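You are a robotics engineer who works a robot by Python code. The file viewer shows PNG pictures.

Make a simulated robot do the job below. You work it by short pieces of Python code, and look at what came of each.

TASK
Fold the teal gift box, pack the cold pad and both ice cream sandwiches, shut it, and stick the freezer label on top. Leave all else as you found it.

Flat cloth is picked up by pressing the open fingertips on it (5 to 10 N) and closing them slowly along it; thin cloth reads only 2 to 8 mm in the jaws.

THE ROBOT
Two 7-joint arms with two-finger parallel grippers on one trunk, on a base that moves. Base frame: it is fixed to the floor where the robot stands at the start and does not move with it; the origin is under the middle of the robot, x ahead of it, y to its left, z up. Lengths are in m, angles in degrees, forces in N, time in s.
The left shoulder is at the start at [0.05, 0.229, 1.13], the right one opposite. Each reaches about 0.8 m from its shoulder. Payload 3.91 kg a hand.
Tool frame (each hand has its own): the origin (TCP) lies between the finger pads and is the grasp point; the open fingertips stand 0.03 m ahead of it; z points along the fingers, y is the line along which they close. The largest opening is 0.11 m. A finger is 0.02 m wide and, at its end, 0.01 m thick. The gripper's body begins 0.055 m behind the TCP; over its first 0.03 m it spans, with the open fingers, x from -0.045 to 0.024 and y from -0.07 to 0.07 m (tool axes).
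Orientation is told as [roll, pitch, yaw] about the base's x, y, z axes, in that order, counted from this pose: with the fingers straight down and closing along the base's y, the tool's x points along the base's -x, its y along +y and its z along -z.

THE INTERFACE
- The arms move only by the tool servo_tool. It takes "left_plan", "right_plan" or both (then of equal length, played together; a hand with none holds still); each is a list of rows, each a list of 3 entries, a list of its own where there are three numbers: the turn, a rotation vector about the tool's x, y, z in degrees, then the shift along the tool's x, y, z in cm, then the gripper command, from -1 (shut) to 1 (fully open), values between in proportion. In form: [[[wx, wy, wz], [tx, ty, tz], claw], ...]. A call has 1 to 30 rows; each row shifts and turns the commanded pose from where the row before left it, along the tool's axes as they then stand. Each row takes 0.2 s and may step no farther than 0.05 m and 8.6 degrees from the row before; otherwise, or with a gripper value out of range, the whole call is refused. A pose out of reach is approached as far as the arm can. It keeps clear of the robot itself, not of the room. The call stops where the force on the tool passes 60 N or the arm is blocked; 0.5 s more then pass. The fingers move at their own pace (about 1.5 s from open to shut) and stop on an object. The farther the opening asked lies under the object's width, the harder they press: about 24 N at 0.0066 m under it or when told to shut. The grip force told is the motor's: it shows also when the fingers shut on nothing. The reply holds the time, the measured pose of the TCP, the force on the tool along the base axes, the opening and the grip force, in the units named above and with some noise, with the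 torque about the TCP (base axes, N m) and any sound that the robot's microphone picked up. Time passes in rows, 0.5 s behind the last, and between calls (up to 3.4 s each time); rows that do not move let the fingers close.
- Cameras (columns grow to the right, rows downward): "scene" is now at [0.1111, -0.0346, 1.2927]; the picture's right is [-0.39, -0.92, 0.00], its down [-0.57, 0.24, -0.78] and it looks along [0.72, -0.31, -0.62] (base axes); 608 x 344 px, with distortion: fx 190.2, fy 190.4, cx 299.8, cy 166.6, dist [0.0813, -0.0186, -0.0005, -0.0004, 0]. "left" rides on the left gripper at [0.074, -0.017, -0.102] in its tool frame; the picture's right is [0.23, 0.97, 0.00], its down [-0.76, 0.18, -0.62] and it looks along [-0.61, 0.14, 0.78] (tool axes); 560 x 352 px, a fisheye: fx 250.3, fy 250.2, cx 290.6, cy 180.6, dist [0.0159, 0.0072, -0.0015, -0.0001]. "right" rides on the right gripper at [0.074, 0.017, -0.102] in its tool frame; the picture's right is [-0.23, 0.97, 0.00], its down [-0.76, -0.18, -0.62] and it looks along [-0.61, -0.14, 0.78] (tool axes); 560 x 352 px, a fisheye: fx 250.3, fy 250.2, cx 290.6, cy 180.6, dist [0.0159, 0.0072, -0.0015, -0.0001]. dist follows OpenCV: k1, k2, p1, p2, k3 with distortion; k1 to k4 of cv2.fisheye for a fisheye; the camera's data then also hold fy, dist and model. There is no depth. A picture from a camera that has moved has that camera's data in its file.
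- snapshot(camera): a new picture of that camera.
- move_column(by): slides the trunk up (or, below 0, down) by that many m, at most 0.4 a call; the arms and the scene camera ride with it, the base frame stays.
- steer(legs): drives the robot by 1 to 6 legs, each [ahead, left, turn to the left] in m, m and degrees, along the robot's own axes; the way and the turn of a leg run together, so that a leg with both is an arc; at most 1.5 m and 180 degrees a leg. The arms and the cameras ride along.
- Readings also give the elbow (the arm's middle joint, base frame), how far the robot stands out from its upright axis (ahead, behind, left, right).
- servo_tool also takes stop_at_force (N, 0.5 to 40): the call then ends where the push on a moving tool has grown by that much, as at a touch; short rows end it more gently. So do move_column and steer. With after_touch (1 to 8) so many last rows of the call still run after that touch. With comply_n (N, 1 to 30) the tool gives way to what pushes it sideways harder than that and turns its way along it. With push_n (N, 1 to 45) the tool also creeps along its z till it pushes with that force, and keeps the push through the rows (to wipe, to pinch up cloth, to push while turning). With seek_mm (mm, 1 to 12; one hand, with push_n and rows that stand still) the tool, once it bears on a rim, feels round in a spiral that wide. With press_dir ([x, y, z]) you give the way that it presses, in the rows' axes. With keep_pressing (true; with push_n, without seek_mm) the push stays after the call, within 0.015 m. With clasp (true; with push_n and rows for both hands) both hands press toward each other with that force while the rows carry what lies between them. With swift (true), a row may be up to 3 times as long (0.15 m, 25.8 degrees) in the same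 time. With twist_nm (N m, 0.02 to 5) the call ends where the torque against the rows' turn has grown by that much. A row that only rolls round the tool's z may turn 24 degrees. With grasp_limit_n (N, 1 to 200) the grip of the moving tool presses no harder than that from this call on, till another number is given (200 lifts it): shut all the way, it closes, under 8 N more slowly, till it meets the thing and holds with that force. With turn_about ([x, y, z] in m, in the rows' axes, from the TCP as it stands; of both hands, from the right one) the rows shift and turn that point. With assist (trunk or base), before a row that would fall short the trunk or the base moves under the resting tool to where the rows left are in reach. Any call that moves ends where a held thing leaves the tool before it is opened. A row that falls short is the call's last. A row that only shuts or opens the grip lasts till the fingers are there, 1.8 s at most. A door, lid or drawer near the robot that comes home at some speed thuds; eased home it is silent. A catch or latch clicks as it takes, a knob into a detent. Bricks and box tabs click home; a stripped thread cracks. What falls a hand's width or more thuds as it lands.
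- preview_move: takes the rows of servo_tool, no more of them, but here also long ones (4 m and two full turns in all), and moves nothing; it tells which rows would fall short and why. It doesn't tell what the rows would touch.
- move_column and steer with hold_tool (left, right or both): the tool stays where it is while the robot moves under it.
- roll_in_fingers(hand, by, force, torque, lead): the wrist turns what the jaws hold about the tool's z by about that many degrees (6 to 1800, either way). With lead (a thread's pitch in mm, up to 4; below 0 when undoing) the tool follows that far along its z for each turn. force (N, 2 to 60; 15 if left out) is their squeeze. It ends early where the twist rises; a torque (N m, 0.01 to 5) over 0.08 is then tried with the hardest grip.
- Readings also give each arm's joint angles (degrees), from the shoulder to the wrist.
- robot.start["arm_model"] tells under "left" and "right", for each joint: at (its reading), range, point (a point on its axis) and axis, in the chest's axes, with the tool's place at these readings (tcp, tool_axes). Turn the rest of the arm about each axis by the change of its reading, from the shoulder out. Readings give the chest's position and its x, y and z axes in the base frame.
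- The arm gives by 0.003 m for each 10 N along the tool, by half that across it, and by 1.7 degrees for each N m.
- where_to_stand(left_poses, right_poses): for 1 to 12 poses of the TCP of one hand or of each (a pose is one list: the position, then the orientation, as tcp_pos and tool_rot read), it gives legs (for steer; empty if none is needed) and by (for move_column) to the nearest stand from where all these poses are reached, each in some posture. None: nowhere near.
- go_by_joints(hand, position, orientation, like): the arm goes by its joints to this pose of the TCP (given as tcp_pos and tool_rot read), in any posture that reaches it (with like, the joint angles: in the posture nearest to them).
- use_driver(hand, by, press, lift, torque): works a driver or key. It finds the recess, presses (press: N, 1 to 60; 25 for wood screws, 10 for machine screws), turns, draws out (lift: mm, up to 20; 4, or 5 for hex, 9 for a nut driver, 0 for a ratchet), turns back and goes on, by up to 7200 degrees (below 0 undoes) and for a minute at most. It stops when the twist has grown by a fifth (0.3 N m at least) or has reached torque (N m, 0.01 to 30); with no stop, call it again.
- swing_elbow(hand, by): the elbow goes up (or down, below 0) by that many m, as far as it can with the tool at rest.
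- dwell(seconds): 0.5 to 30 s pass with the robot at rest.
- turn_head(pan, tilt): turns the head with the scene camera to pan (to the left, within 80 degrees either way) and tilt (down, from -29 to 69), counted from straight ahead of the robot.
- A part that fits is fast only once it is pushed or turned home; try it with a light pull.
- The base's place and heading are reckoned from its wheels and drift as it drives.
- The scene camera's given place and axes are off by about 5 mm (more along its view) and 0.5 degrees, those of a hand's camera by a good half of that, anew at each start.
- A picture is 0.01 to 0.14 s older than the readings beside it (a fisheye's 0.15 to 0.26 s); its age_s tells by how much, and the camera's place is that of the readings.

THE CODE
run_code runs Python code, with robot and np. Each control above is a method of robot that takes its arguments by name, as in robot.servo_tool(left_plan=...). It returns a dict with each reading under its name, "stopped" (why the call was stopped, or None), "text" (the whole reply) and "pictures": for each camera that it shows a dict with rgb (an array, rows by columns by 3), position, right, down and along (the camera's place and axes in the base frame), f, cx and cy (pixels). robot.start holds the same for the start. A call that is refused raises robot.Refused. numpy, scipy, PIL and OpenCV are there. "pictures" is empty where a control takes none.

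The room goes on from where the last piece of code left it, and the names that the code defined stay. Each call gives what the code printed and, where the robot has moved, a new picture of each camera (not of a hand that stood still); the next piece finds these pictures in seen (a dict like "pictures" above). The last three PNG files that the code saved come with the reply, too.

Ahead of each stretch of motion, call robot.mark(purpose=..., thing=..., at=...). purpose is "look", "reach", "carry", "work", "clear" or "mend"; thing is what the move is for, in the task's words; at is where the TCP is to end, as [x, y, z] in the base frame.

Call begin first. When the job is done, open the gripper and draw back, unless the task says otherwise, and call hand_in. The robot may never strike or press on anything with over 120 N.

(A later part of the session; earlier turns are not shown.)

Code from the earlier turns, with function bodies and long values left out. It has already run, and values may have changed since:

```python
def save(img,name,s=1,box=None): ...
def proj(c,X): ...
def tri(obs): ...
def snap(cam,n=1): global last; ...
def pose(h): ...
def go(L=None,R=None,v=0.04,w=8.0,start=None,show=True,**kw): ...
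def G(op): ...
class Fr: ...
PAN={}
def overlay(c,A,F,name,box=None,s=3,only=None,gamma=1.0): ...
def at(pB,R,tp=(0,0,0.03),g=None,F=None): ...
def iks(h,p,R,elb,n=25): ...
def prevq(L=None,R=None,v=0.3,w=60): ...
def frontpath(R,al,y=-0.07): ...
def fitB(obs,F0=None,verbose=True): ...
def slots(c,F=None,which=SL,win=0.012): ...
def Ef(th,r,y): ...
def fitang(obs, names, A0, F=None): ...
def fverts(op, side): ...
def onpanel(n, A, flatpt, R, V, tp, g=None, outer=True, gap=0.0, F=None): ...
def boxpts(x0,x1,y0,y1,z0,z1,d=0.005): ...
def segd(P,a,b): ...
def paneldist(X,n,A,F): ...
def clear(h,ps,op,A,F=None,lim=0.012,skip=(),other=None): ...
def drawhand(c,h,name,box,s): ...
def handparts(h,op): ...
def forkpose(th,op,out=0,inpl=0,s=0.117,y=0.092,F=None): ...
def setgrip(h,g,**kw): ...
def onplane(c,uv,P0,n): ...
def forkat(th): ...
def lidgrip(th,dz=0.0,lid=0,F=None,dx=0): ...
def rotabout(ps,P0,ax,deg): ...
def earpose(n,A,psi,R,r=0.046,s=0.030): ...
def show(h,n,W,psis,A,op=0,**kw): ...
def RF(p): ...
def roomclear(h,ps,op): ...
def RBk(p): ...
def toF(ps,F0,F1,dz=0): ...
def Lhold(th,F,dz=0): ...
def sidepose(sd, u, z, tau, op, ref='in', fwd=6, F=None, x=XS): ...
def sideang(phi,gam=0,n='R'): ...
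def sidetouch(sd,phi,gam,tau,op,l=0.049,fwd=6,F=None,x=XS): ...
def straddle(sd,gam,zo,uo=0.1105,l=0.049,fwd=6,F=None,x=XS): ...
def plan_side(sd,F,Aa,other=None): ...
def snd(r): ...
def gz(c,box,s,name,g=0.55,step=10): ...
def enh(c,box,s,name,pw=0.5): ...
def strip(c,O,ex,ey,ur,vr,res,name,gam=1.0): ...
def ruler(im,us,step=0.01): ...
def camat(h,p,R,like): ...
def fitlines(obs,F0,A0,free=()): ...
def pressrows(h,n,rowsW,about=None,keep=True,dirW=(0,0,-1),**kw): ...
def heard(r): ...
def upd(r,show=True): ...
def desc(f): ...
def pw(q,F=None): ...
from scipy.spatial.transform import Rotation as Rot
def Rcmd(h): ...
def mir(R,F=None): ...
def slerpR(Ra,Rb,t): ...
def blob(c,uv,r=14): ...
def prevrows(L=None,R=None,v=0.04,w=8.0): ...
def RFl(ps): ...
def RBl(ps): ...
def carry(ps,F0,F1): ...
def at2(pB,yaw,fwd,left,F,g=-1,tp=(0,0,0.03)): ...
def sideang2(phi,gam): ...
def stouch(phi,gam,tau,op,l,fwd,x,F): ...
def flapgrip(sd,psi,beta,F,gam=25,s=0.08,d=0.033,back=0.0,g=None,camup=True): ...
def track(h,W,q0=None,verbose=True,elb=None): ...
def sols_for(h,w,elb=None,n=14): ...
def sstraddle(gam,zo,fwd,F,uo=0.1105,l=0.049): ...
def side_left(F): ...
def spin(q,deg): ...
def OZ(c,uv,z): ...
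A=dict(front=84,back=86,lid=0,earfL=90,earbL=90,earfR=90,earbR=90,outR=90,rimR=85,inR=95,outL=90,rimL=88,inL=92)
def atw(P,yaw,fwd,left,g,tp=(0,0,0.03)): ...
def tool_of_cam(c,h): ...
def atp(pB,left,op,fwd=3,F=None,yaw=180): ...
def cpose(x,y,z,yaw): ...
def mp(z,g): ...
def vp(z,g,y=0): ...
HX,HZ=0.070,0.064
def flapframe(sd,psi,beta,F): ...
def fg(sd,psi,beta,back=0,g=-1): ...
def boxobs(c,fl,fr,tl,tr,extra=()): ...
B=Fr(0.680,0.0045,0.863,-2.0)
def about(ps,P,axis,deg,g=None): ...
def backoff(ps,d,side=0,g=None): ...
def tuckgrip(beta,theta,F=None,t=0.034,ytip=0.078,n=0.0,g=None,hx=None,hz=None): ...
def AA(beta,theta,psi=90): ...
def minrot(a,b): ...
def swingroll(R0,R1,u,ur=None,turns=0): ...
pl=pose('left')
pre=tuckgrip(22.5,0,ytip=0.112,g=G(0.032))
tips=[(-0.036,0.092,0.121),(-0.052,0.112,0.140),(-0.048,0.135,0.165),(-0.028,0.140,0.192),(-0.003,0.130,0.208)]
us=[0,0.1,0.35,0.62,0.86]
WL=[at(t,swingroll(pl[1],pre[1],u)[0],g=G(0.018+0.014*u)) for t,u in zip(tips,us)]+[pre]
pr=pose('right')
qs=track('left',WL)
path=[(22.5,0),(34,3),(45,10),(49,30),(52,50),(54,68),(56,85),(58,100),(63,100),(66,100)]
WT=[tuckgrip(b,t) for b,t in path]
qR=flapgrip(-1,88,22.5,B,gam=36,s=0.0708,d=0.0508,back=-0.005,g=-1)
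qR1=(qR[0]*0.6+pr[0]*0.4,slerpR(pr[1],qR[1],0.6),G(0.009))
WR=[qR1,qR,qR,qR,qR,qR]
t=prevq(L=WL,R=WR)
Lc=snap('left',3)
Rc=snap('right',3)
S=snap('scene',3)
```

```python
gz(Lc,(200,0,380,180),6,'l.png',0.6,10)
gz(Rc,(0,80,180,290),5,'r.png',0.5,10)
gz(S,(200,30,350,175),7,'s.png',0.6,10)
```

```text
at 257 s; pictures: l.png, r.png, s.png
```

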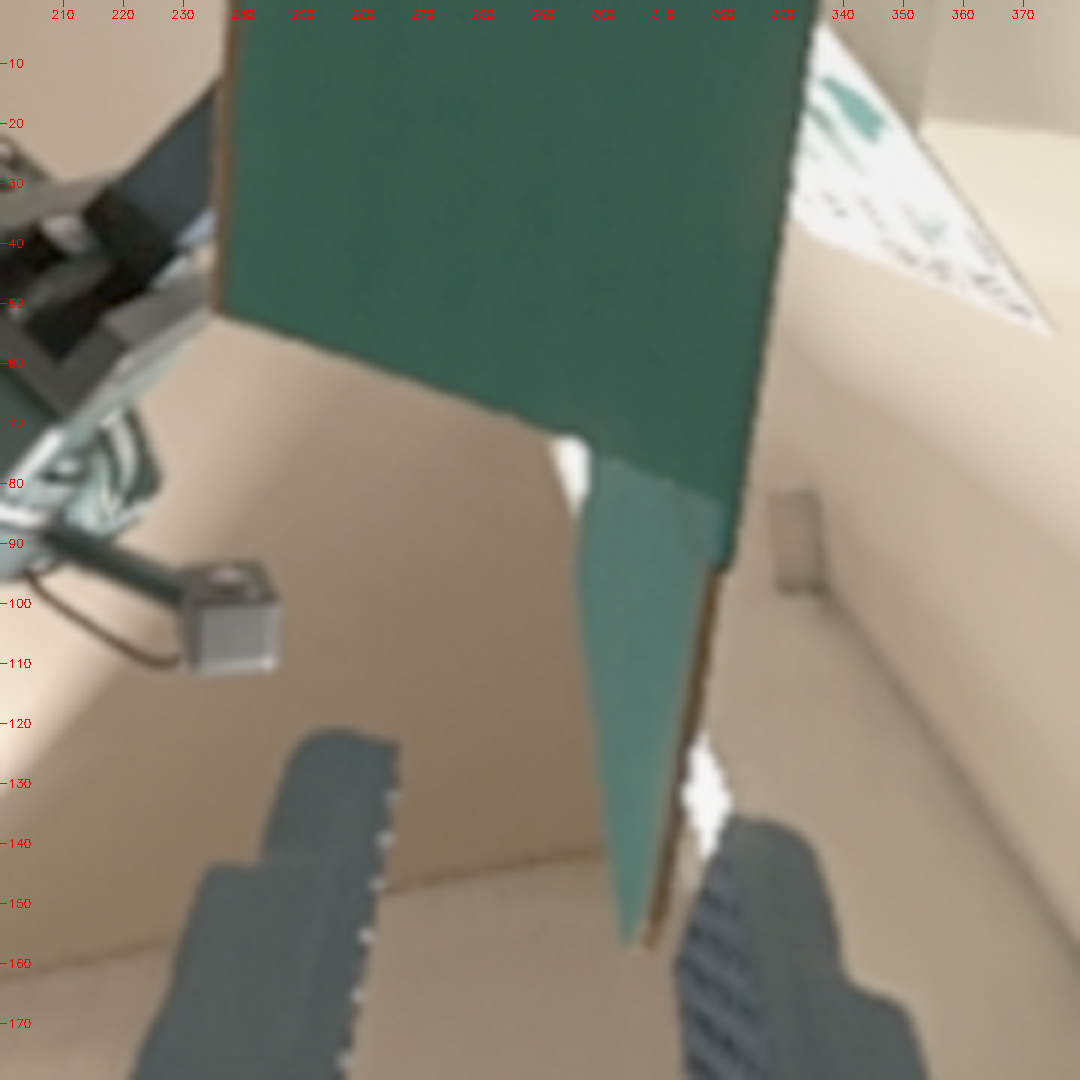

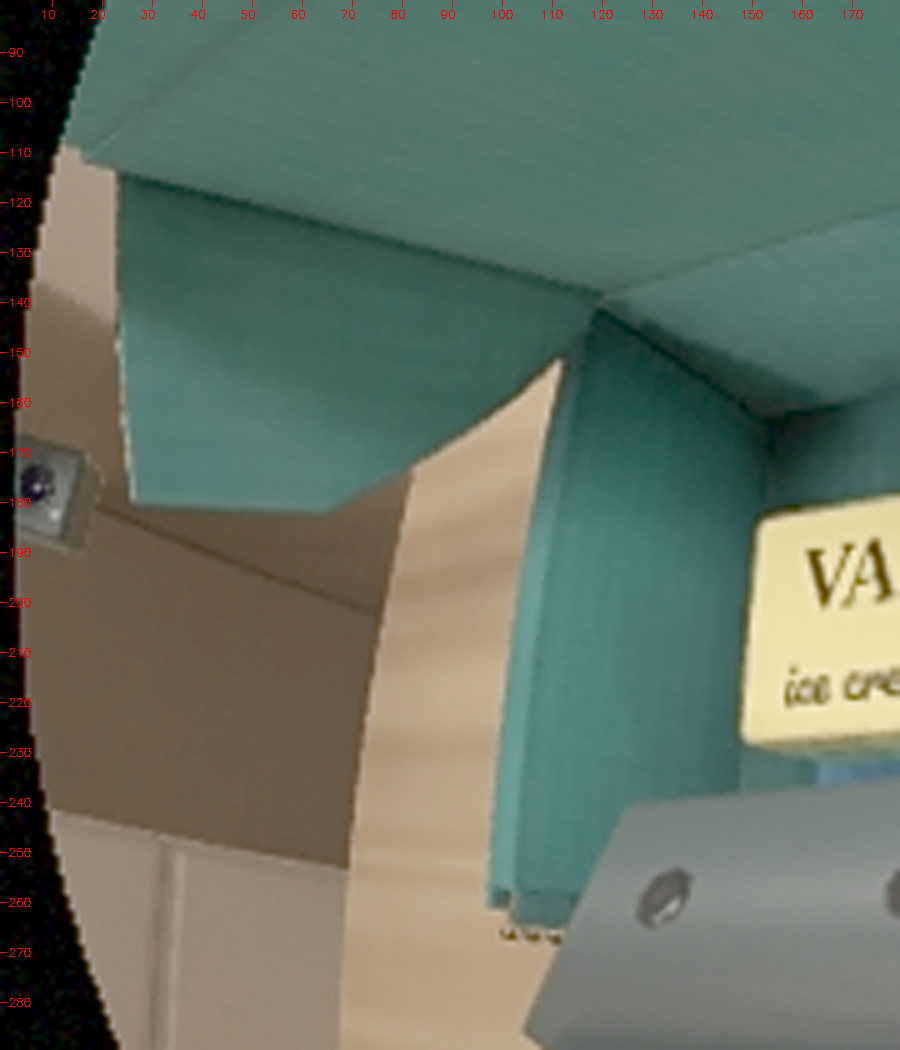

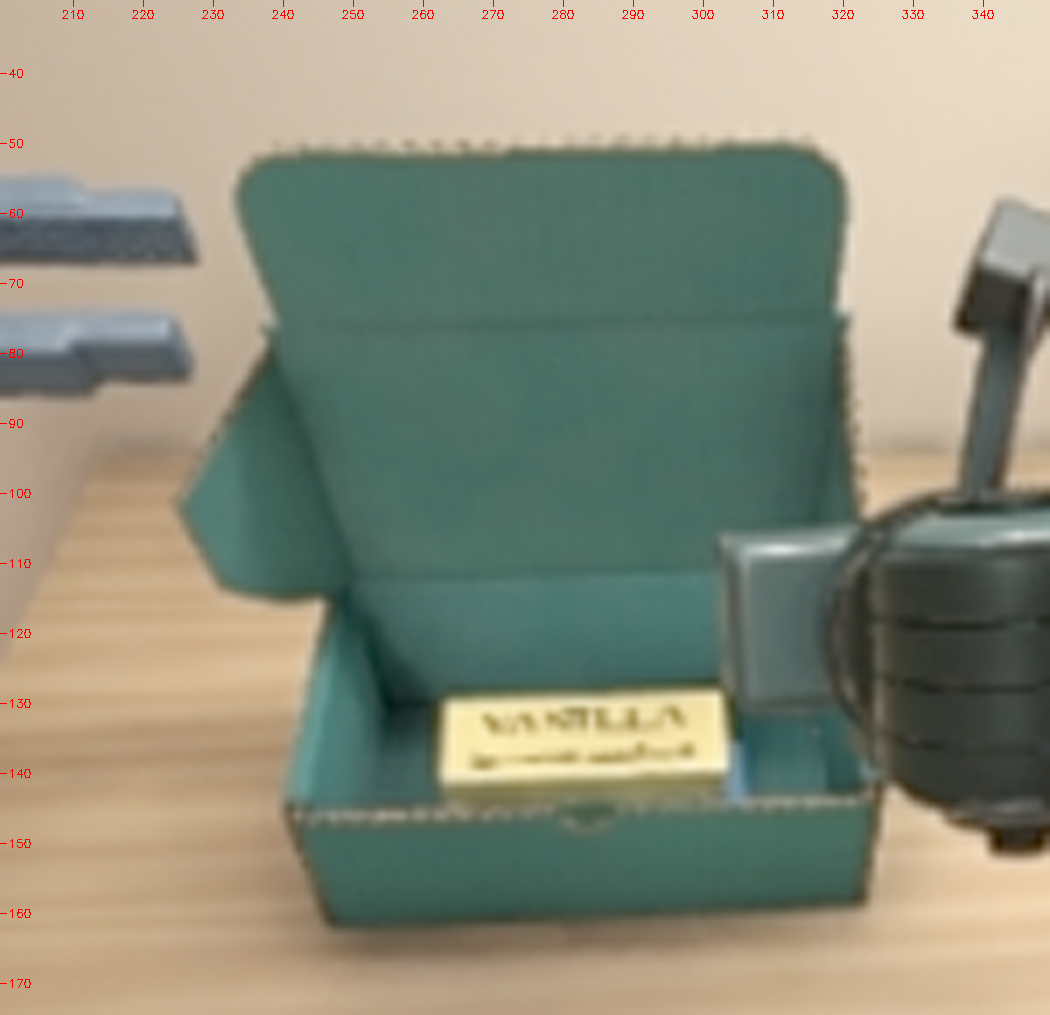

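```python
for nm,obs in [('flap tip front',[(Lc,(235.5,51.5)),(Rc,(26.3,180))]),
               ('flap root',[(Lc,(319,83)),(Rc,(22.8,114))]),
               ('lid corner',[(Lc,(318,94)),(Rc,(15.5,111.5))])]:
    X,res=tri(obs); print(nm,np.round(B.inv(X),4),res)
for nm,uv,y in [('lid corner out',(321,94),0.096),('tuck edge a',(318.5,94),0.092),('tuck edge b',(314.5,125),0.092),('tuck edge c',(309,156),0.089),('lid edge top',(335.5,5),0.096)]:
    print(nm,np.round(B.inv(onplane(Lc,uv,B.p([0,y,0]),B.R[:,1])[0]),4))
print('rim front L',np.round(B.inv(OZ(Rc,(97.5,260.5),B.o[2]+0.068)),4), np.round(B.inv(OZ(Rc,(102,257.5),B.o[2]+0.068)),4))
print('hinge L',np.round(B.inv(OZ(Rc,(120.5,138.5),B.o[2]+0.064)),4))
gz(Rc,(230,0,340,160),7,'r.png',0.55,10)
```

```text
flap tip front [-0.0069  0.1341  0.1527] [array([-0.1, -0. ]), array([ 0. , -0.1])]
flap root [0.0298 0.0968 0.1864] [array([0.1, 1.7]), array([1.2, 0.4])]
lid corner [0.0282 0.0966 0.1935] [array([-0.1,  1.5]), array([1.1, 0.2])]
lid corner out [0.0303 0.096  0.1929]
tuck edge a [0.0289 0.092  0.1941]
tuck edge b [0.0238 0.092  0.2161]
tuck edge c [0.0168 0.089  0.2427]
lid edge top [0.0451 0.096  0.1391]
rim front L [-0.0662  0.114   0.068 ] [-0.0629  0.1064  0.068 ]
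hinge L [0.0732 0.1086 0.064 ]
at 257 s; pictures: r.png
```

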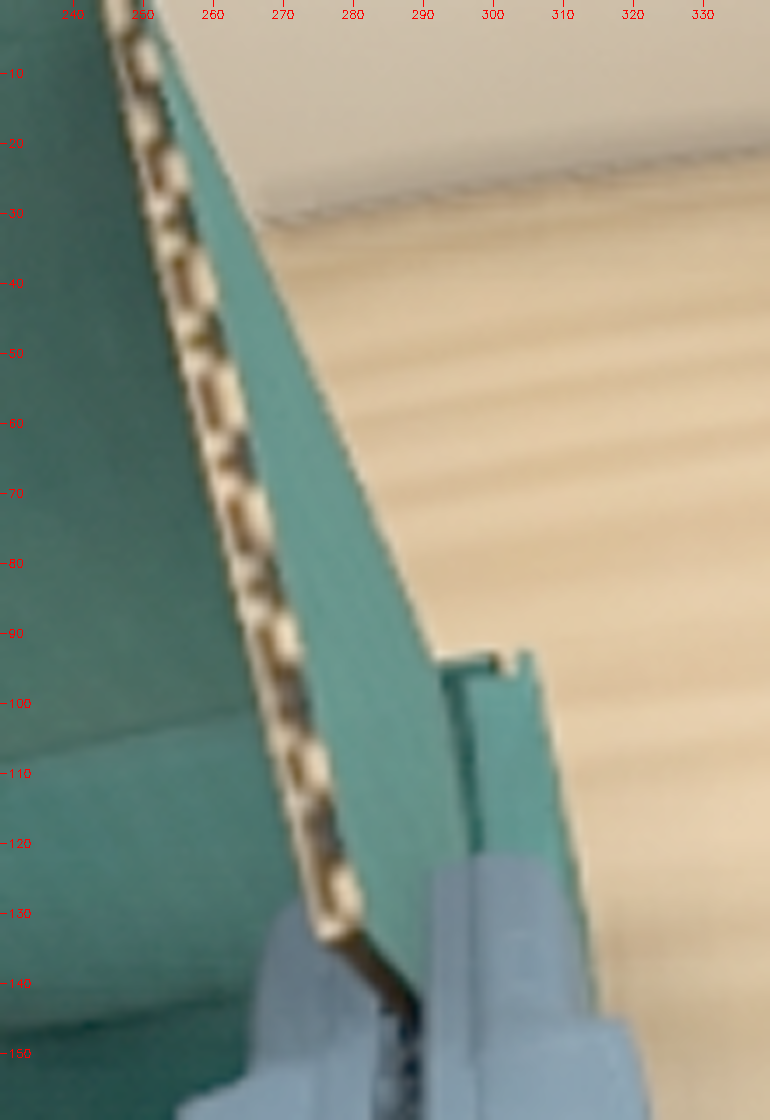

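```python
pl=pose('left'); pr=pose('right')
print(proj(Lc,pl[0]+np.array([[.0095,-.01585,.03],[.0095,.01585,.03],[-.0095,.01585,.03],[-.0095,-.01585,.03]])@pl[1].T))
print(proj(Rc,pr[0]+np.array([[.0095,.001,.03],[.0095,.0105,.03],[.0095,-.001,.03]])@pr[1].T))
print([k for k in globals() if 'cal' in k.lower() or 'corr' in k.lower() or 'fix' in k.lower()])
# right-camera fit of the box and lid
obs=[(Rc,(97.5,260.5),'base',(-0.064,0.1095,0.068),None),(Rc,(305.5,93),'base',(0.066,-0.1095,0.068),None),
     (Rc,(313.5,135),'base',(0.066,-0.1095,0.068),(-0.064,-0.1095,0.068)),(Rc,(297.5,118),'base',(0.066,-0.1005,0.068),(-0.064,-0.1005,0.068)),
     (Rc,(104,190),'base',(0.066,0.1095,0.068),(-0.064,0.1095,0.068))]
F1,_,res=fitlines(obs,B,A); print(F1.o,F1.yaw,res)
print(S['position'])
F2,_,res=fitlines(boxobs(S,(246.3,162),(323.3,158.7),(240.5,146),(325.3,142.5)),B,A); print(F2.o,F2.yaw,res)
```

```text
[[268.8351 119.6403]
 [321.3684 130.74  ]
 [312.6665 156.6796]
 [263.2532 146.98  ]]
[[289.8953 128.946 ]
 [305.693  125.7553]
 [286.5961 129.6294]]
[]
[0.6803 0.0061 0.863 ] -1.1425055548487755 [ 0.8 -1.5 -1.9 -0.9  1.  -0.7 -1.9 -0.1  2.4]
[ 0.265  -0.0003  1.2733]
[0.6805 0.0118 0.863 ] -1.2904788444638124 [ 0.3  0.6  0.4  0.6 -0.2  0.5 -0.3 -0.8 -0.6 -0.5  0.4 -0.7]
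at 257 s; pictures: none, as the robot has not moved
```

```python
B=Fr(0.6803,0.0070,0.863,-1.2); HX=0.068; HZ=0.064
def sidepose(beta,s,n,y,alpha,g=None,F=None):
    F=F or B; b=np.radians(beta); a=np.radians(alpha)
    es=np.array([-np.sin(b),0,np.cos(b)]); en=np.array([-np.cos(b),0,-np.sin(b)]); et=np.array([-np.sin(a),0,np.cos(a)])
    tip=np.array([HX,y,HZ])+s*es+n*en; z=np.array([0,-1.,0]); x=-et; R=F.R@np.c_[x,np.cross(z,x),z]
    return (F.p(tip)-0.03*R[:,2],R,g)
b0=15.5
WL=[sidepose(b0,0.140,0.028,0.136,25,G(0.018)),sidepose(b0,0.110,0.034,0.146,28,G(0.004)),sidepose(b0,0.086,0.037,0.141,30,-1),
    sidepose(b0,0.083,0.042,0.127,31,-1),sidepose(b0,0.082,0.048,0.1125,32,-1),sidepose(b0,0.082,0.049,0.0945,33,-1)]
for q,ps_ in zip(WL,[50,50,50,60,75,92]):
    a=AA(b0,0,88); a['dustL']=ps_
    print(pw(q),clear('left',q,(q[2]+1)*0.055,a,lim=0.03))
track('left',WL)
Hp=B.p([HX,0,HZ]); Ha=-B.R[:,1]
WR2=[];WL2=[]
for b in (20.5,25.5,31):
    q=about(pr,Hp,Ha,b-b0,-1); tip=q[0]+q[1]@[0,0,0.024]
    Rq=about(pr,Hp,Ha,(b-b0)*0.6)[1]; WR2.append((tip-Rq@[0,0,0.024],Rq,-1))
    WL2.append(sidepose(b,0.082,0.049,0.0945,33+(b-b0)*0.5,-1))
    print(b,pw(WR2[-1]),clear('right',WR2[-1],0.002,AA(b,0,88),lim=0.012,skip=('dustR',)),clear('left',WL2[-1],0.0,AA(b,0,92),lim=0.03,skip=('dustL',)))
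track('right',WR2)
print(prevq(L=WL+WL2,R=[None]*len(WL)+WR2))
```

```text
([0.0036, 0.136, 0.1914], [90.0, -65.0, 180.0], 0.018) ['f-/dustL 24', 'f+/dustL 27']
([0.0058, 0.146, 0.1609], [90.0, -62.0, 180.0], 0.004) ['f-/dustL 9', 'f+/dustL 15']
([0.0094, 0.141, 0.137], [90.0, -60.0, 180.0], 0.0) ['f-/dustL 4', 'f+/dustL 5']
([0.0053, 0.127, 0.1328], [90.0, -59.0, 180.0], 0.0) ['f-/dustL -1', 'f+/dustL 0']
([-0.0002, 0.1125, 0.1302], [90.0, -58.0, 180.0], 0.0) ['f-/dustL -1', 'f+/dustL -1']
([-0.0011, 0.0945, 0.1299], [90.0, -57.0, 180.0], 0.0) ['f-/dustL -1', 'f+/dustL -0']
   [ 60.  57. -59.  81. -17.  67.  68.] err 0.0000 0.0 margin 48 elbow [0.41 0.47 1.05]
   [ 57.  56. -59.  78. -17.  69.  61.] err 0.0000 0.0 margin 46 elbow [0.41 0.47 1.04]
   [ 55.  54. -59.  75. -18.  70.  56.] err 0.0000 0.0 margin 45 elbow [0.41 0.46 1.03]
   [ 54.  53. -59.  78. -19.  67.  55.] err 0.0000 0.0 margin 48 elbow [0.41 0.46 1.02]
   [ 53.  53. -59.  80. -19.  65.  54.] err 0.0000 0.0 margin 50 elbow [0.41 0.46 1.02]
   [ 53.  52. -60.  82. -20.  62.  54.] err 0.0000 0.0 margin 53 elbow [0.42 0.45 1.02]
20.5 ([-0.0055, -0.0994, 0.1002], [1.6, 61.9, -177.3], 0.0) [] ['cam/desk 28']
25.5 ([-0.0084, -0.0994, 0.0934], [1.9, 64.9, -177.0], 0.0) [] ['cam/desk 23']
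31 ([-0.011, -0.0994, 0.0858], [2.4, 68.2, -176.5], 0.0) ['f-/rimR 7', 'f-/inR 8', 'f+/outR 9', 'f+/rimR 6', 'f+/inR 8'] ['f-/outL 26', 'f-/rimL 25', 'f-/inL 26', 'cam/desk 17']
   [  84.   31.  -97.  124. -162.   86.   93.] err 0.0000 0.0 margin 2 elbow [ 0.45 -0.39  1.1 ]
   [  92.   29. -109.  124. -164.   85.  104.] err 0.0000 0.0 margin 0 elbow [ 0.46 -0.38  1.13]
   [ 104.   21. -125.  124. -164.   83.  121.] err 0.0000 0.0 margin 0 elbow [ 0.47 -0.34  1.19]
every row is in reach
at 257 s; pictures: scene
```

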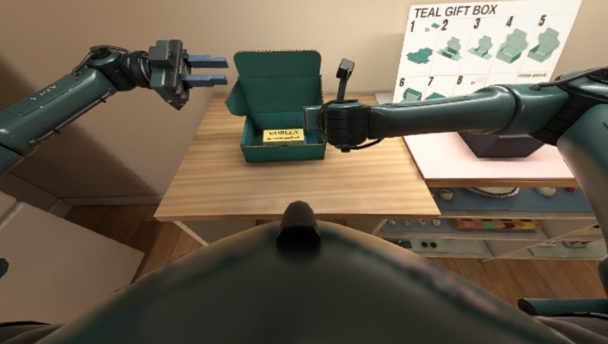

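```python
robot.mark(purpose='mend',thing='left dust flap of the teal gift box',at=WL[-1][0].tolist())
r=go(L=WL,v=[0.02,0.02,0.015,0.010,0.010,0.008],w=8)
Lc=snap('left',3); Rc=snap('right',3); S=snap('scene',3)
overlay(Lc,AA(b0,0,92),B,'l.png',s=2,gamma=0.6,only=['lid','tuck','dustL','rimL','outL','back'])
overlay(Rc,AA(b0,0,92),B,'r.png',box=(0,60,220,290),s=4,gamma=0.55,only=['lid','dustL','rimL'])
gz(S,(200,30,350,175),7,'s.png',0.6,10)
```

```text
t 259.8 stopped: None
  left [0.6809, 0.1299, 0.9935] [89.9, -56.9, 179.3] F [0.8, 2.5, -0.1] T [0.05, 0.03, 0.03] op 0.0001 18.7
  right [0.651, -0.0922, 0.985] [1.3, 58.8, -178.8] F [-1.3, -1.0, 2.7] T [-0.1, -0.11, -0.02] op 0.0019 24.2
   {"left joints allow a turn about the tool's z of": [250.0, -160.0]}
at 260 s; pictures: scene, left, l.png, r.png, s.png
```

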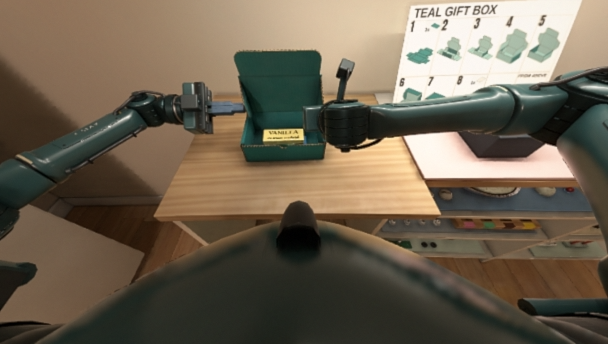

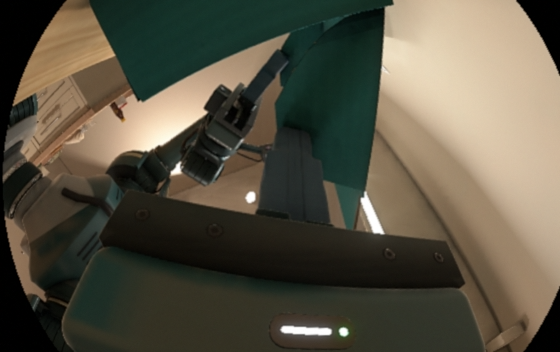

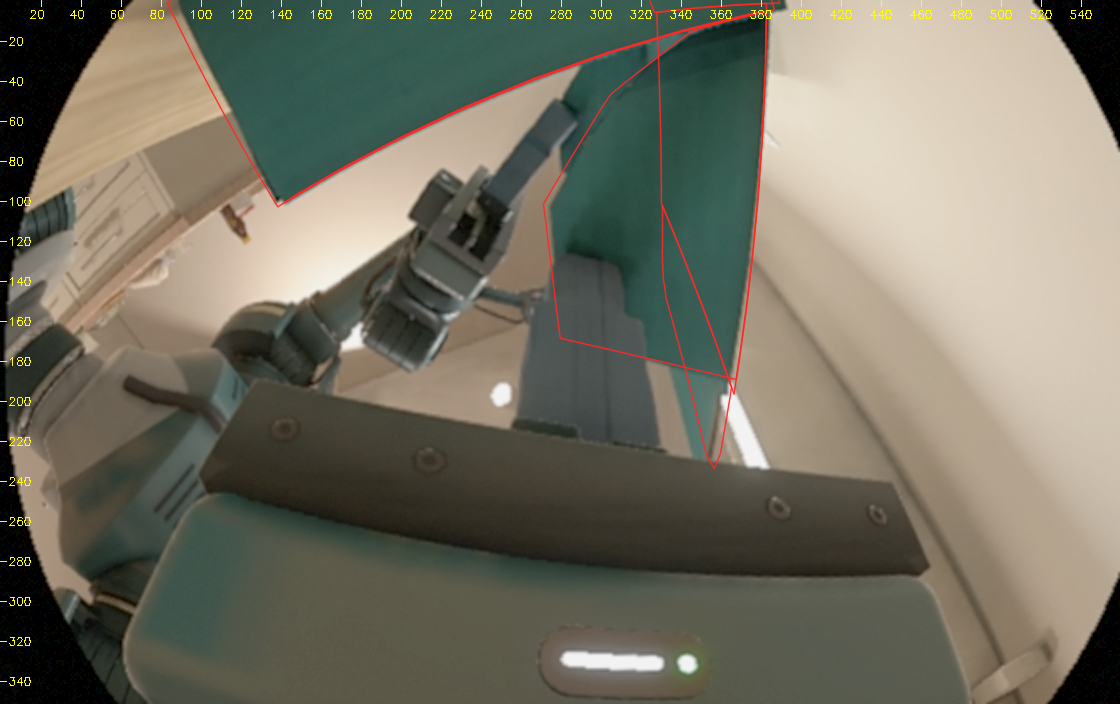

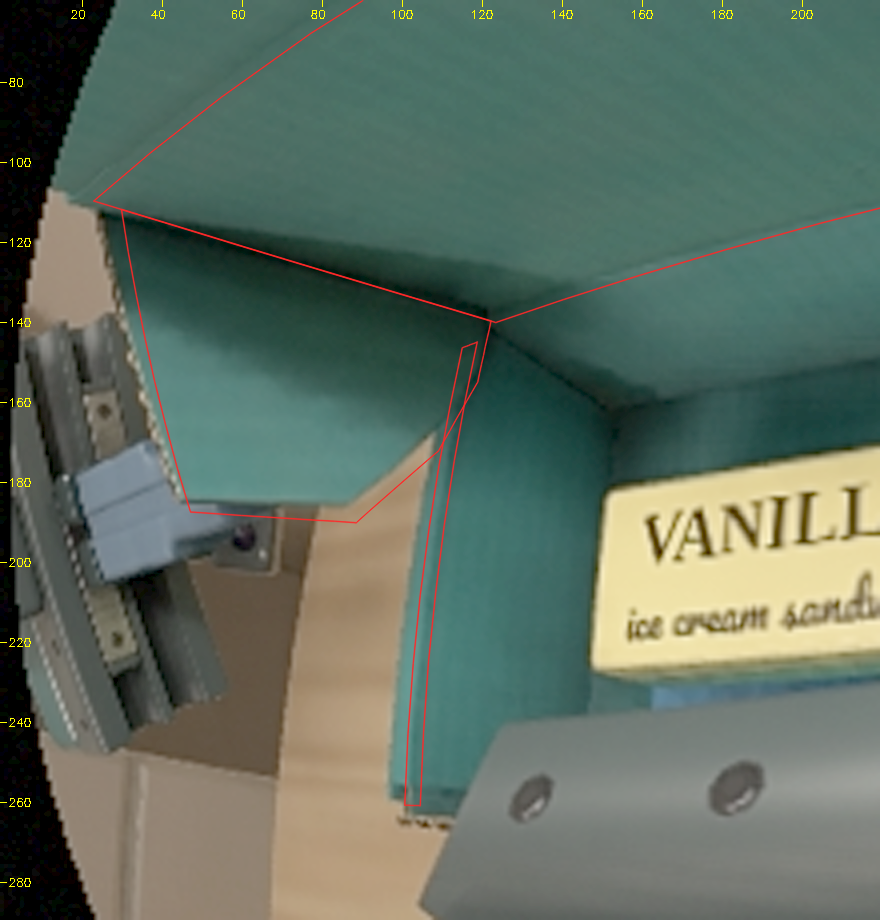

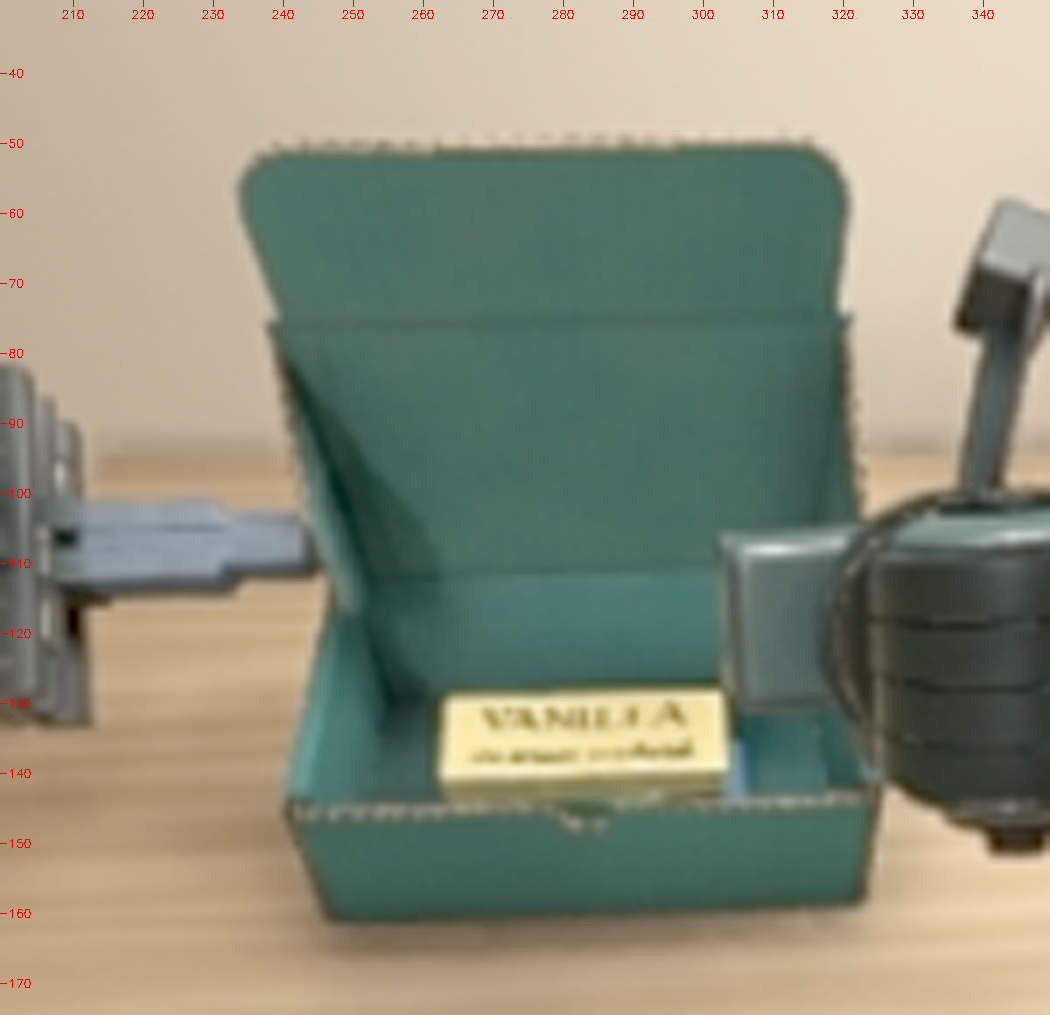

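```python
pr=pose('right'); WR2=[];WL2=[]
for b in (20.5,25.5,31):
    q=about(pr,Hp,Ha,b-b0,-1); tp=np.array([0.003,0,0.024]); tip=q[0]+q[1]@tp
    Rq=about(pr,Hp,Ha,(b-b0)*0.25)[1]; WR2.append((tip-Rq@tp,Rq,-1))
    WL2.append(sidepose(b,0.082,0.049,0.0948,33+(b-b0)*0.75,-1))
    print(b,pw(WR2[-1]),clear('right',WR2[-1],0.002,AA(b,0,88),lim=0.012,skip=('dustR',)),clear('left',WL2[-1],0.0,AA(b,0,92),lim=0.03,skip=('dustL',)))
track('right',WR2)
t=prevq(L=WL2,R=WR2); assert t.startswith('every'),t
robot.mark(purpose='work',thing='lid of the teal gift box',at=WR2[-1][0].tolist())
r=go(L=WL2,R=WR2,v=0.005,w=8,stop_at_force=12)
Lc=snap('left',3); Rc=snap('right',3); S=snap('scene',3)
overlay(Lc,AA(31,0,92),B,'l.png',s=2,gamma=0.6,only=['lid','tuck','dustL','rimL','outL','back'])
overlay(Rc,AA(31,0,92),B,'r.png',s=2,gamma=0.55,only=['lid','dustL','rimL','dustR','rimR'])
gz(S,(200,30,350,175),7,'s.png',0.6,10)
```

```text
20.5 ([-0.0053, -0.0994, 0.1], [1.4, 60.0, -177.5], 0.0) [] ['cam/desk 29']
25.5 ([-0.0086, -0.0994, 0.0932], [1.5, 61.3, -177.4], 0.0) [] ['cam/desk 24']
31 ([-0.0114, -0.0994, 0.0854], [1.7, 62.7, -177.3], 0.0) ['f-/rimR 7', 'f-/inR 8', 'f+/outR 9', 'f+/rimR 6', 'f+/inR 8'] ['f-/outL 26', 'f-/rimL 25', 'f-/inL 26', 'cam/desk 19']
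   [  84.   31.  -96.  123. -159.   86.   92.] err 0.0000 0.0 margin 5 elbow [ 0.45 -0.39  1.1 ]
   [  83.   31.  -97.  124. -162.   86.   94.] err 0.0000 0.0 margin 2 elbow [ 0.45 -0.39  1.09]
   [  86.   30. -103.  124. -164.   86.   99.] err 0.0000 0.0 margin 0 elbow [ 0.45 -0.39  1.11]
t 261.5 stopped: None
  left [0.6673, 0.1331, 0.9719] [90.6, -45.5, 178.2] F [-0.5, 2.1, -0.4] T [0.0, -0.01, -0.02] op 0.0001 18.7
  right [0.6418, -0.0912, 0.9657] [1.9, 63.6, -178.4] F [2.0, -0.5, 6.1] T [-0.08, -0.49, -0.02] op 0.0019 24.3
   {"left joints allow a turn about the tool's z of": [240.0, -170.0], "right joints allow a turn about the tool's z of": [70.0, -320.0]}
at 262 s; pictures: scene, right, left, l.png, r.png, s.png
```

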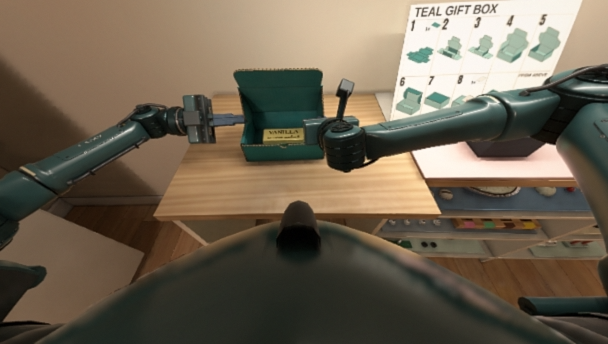

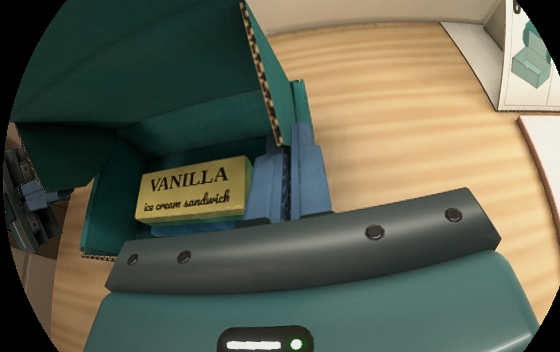

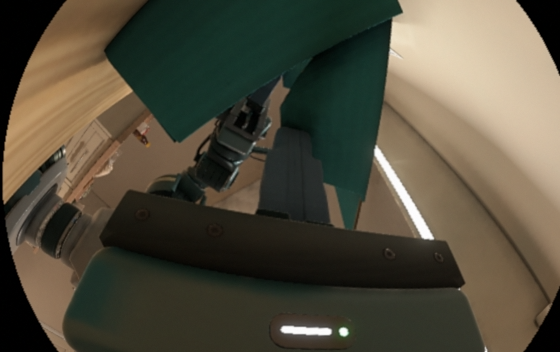

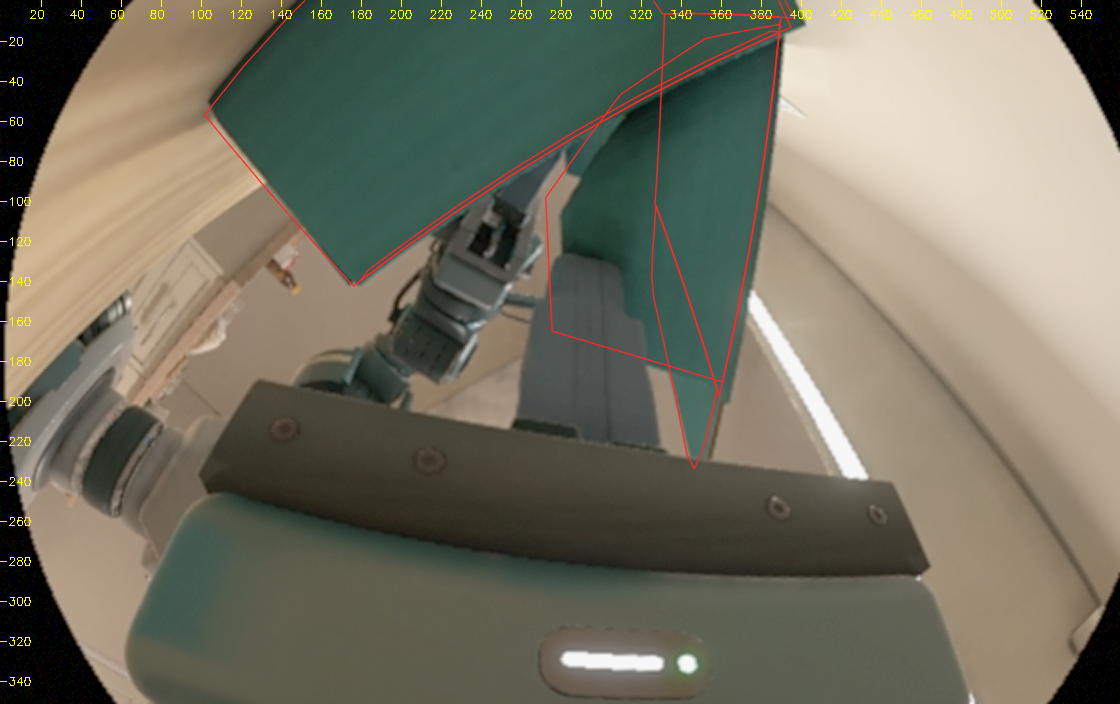

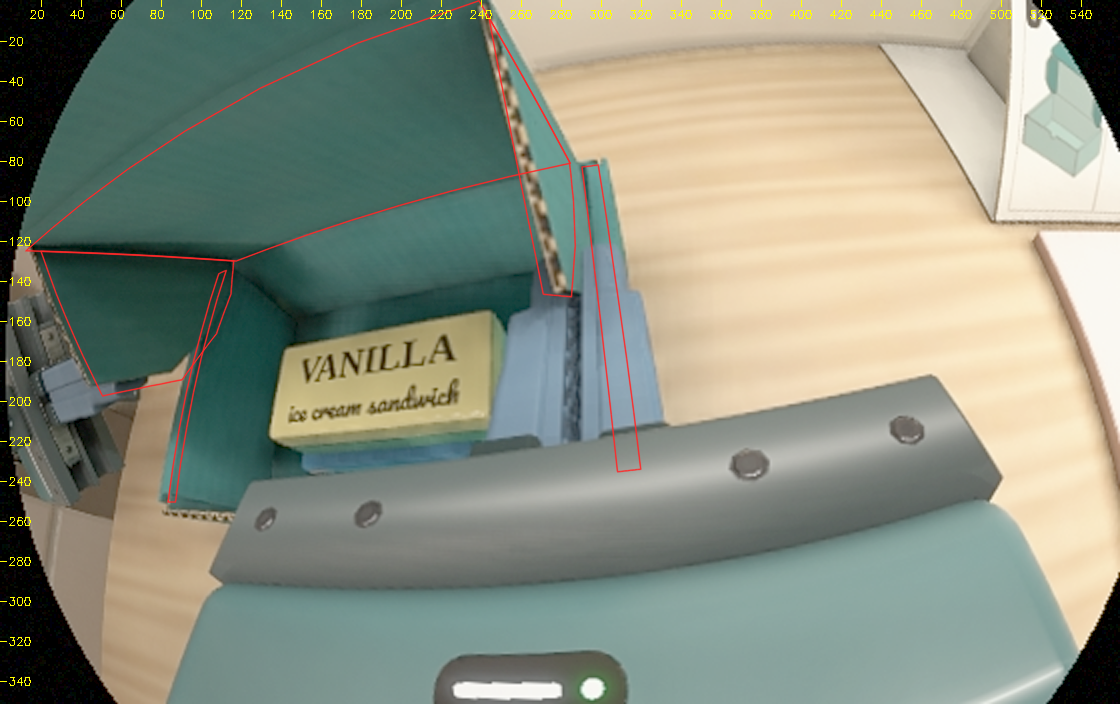

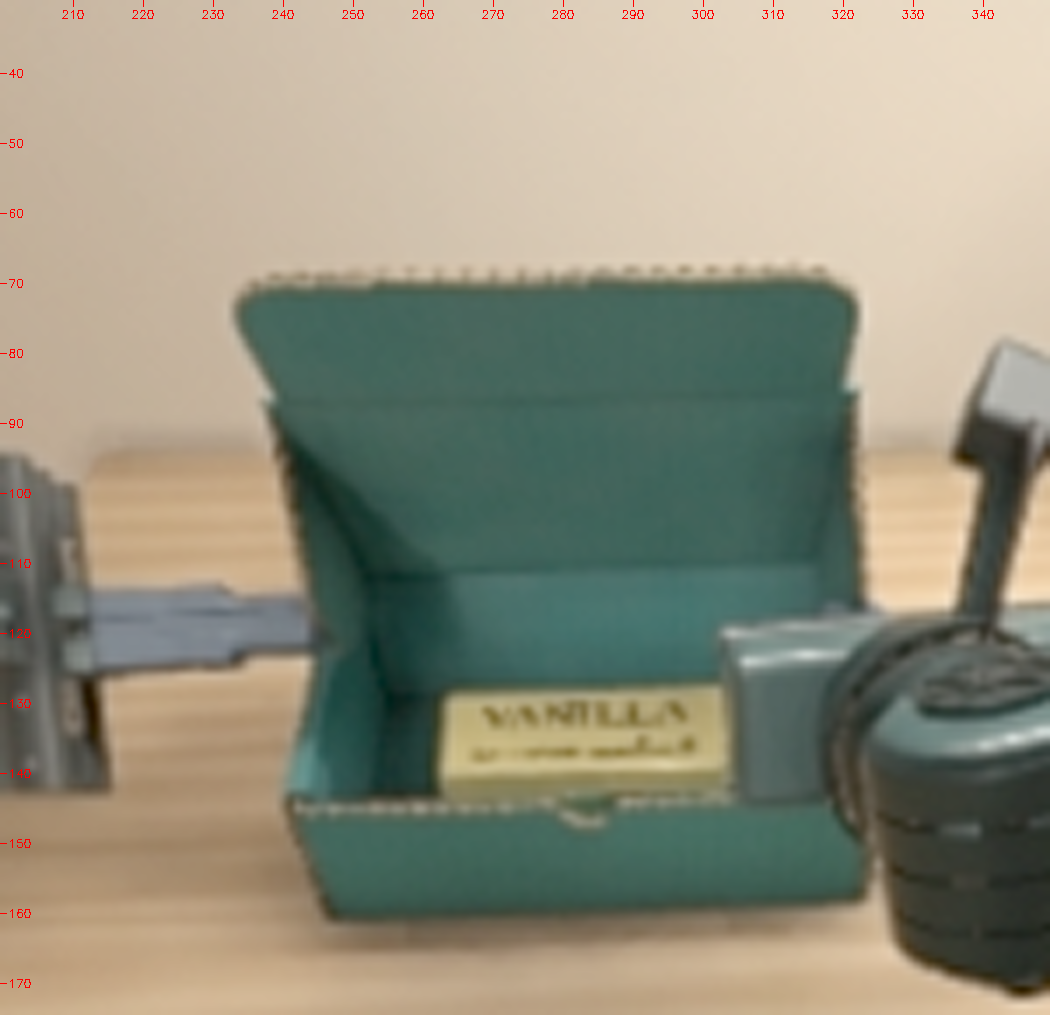

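```python
bb=29.5
WL=[sidepose(bb,0.092,0.043,0.108,42,G(0.006)),sidepose(bb,0.128,0.020,0.114,35,G(0.022)),tuckgrip(bb,0,t=0.036,ytip=0.104,g=G(0.028))]
for q in WL: print(pw(q),clear('left',q,(q[2]+1)*0.055,AA(bb,0,88),lim=0.02))
t=prevq(L=WL); assert t.startswith('every'),t
robot.mark(purpose='reach',thing='tuck flap of the teal gift box',at=tuckgrip(bb,0)[0].tolist())
r=go(L=WL,v=[0.016,0.025,0.022],w=8)
Lc=snap('left',3); Rc=snap('right',3); S=snap('scene',3)
overlay(Lc,AA(bb,0,88),B,'l.png',box=(180,0,400,220),s=5,gamma=0.6,only=['lid','tuck','dustL'])
gz(Lc,(180,0,400,220),5,'l2.png',0.6,10)
gz(S,(200,30,350,175),7,'s.png',0.6,10)
```

```text
([-0.0147, 0.108, 0.1229], [90.0, -48.0, 180.0], 0.006) ['f-/dustL 7', 'f+/dustL 7']
([-0.0124, 0.114, 0.1656], [90.0, -55.0, 180.0], 0.022) ['f-/dustL 16', 'f+/lid 17', 'f+/dustL 15']
([-0.0123, 0.104, 0.2059], [90.0, -60.5, 180.0], 0.028) ['f+/tuck 14']
t 263.3 stopped: None
  left [0.6715, 0.1401, 1.0681] [90.0, -60.5, 178.7] F [-0.1, -0.2, 0.0] T [0.0, 0.02, 0.0] op 0.0281 0.1
  right [0.6415, -0.091, 0.9652] [2.2, 63.5, -178.2] F [0.9, -0.8, 6.8] T [-0.1, -0.51, -0.01] op 0.0019 23.6
   {"left joints allow a turn about the tool's z of": [270.0, -140.0]}
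at 263 s; pictures: scene, left, l.png, l2.png, s.png
```

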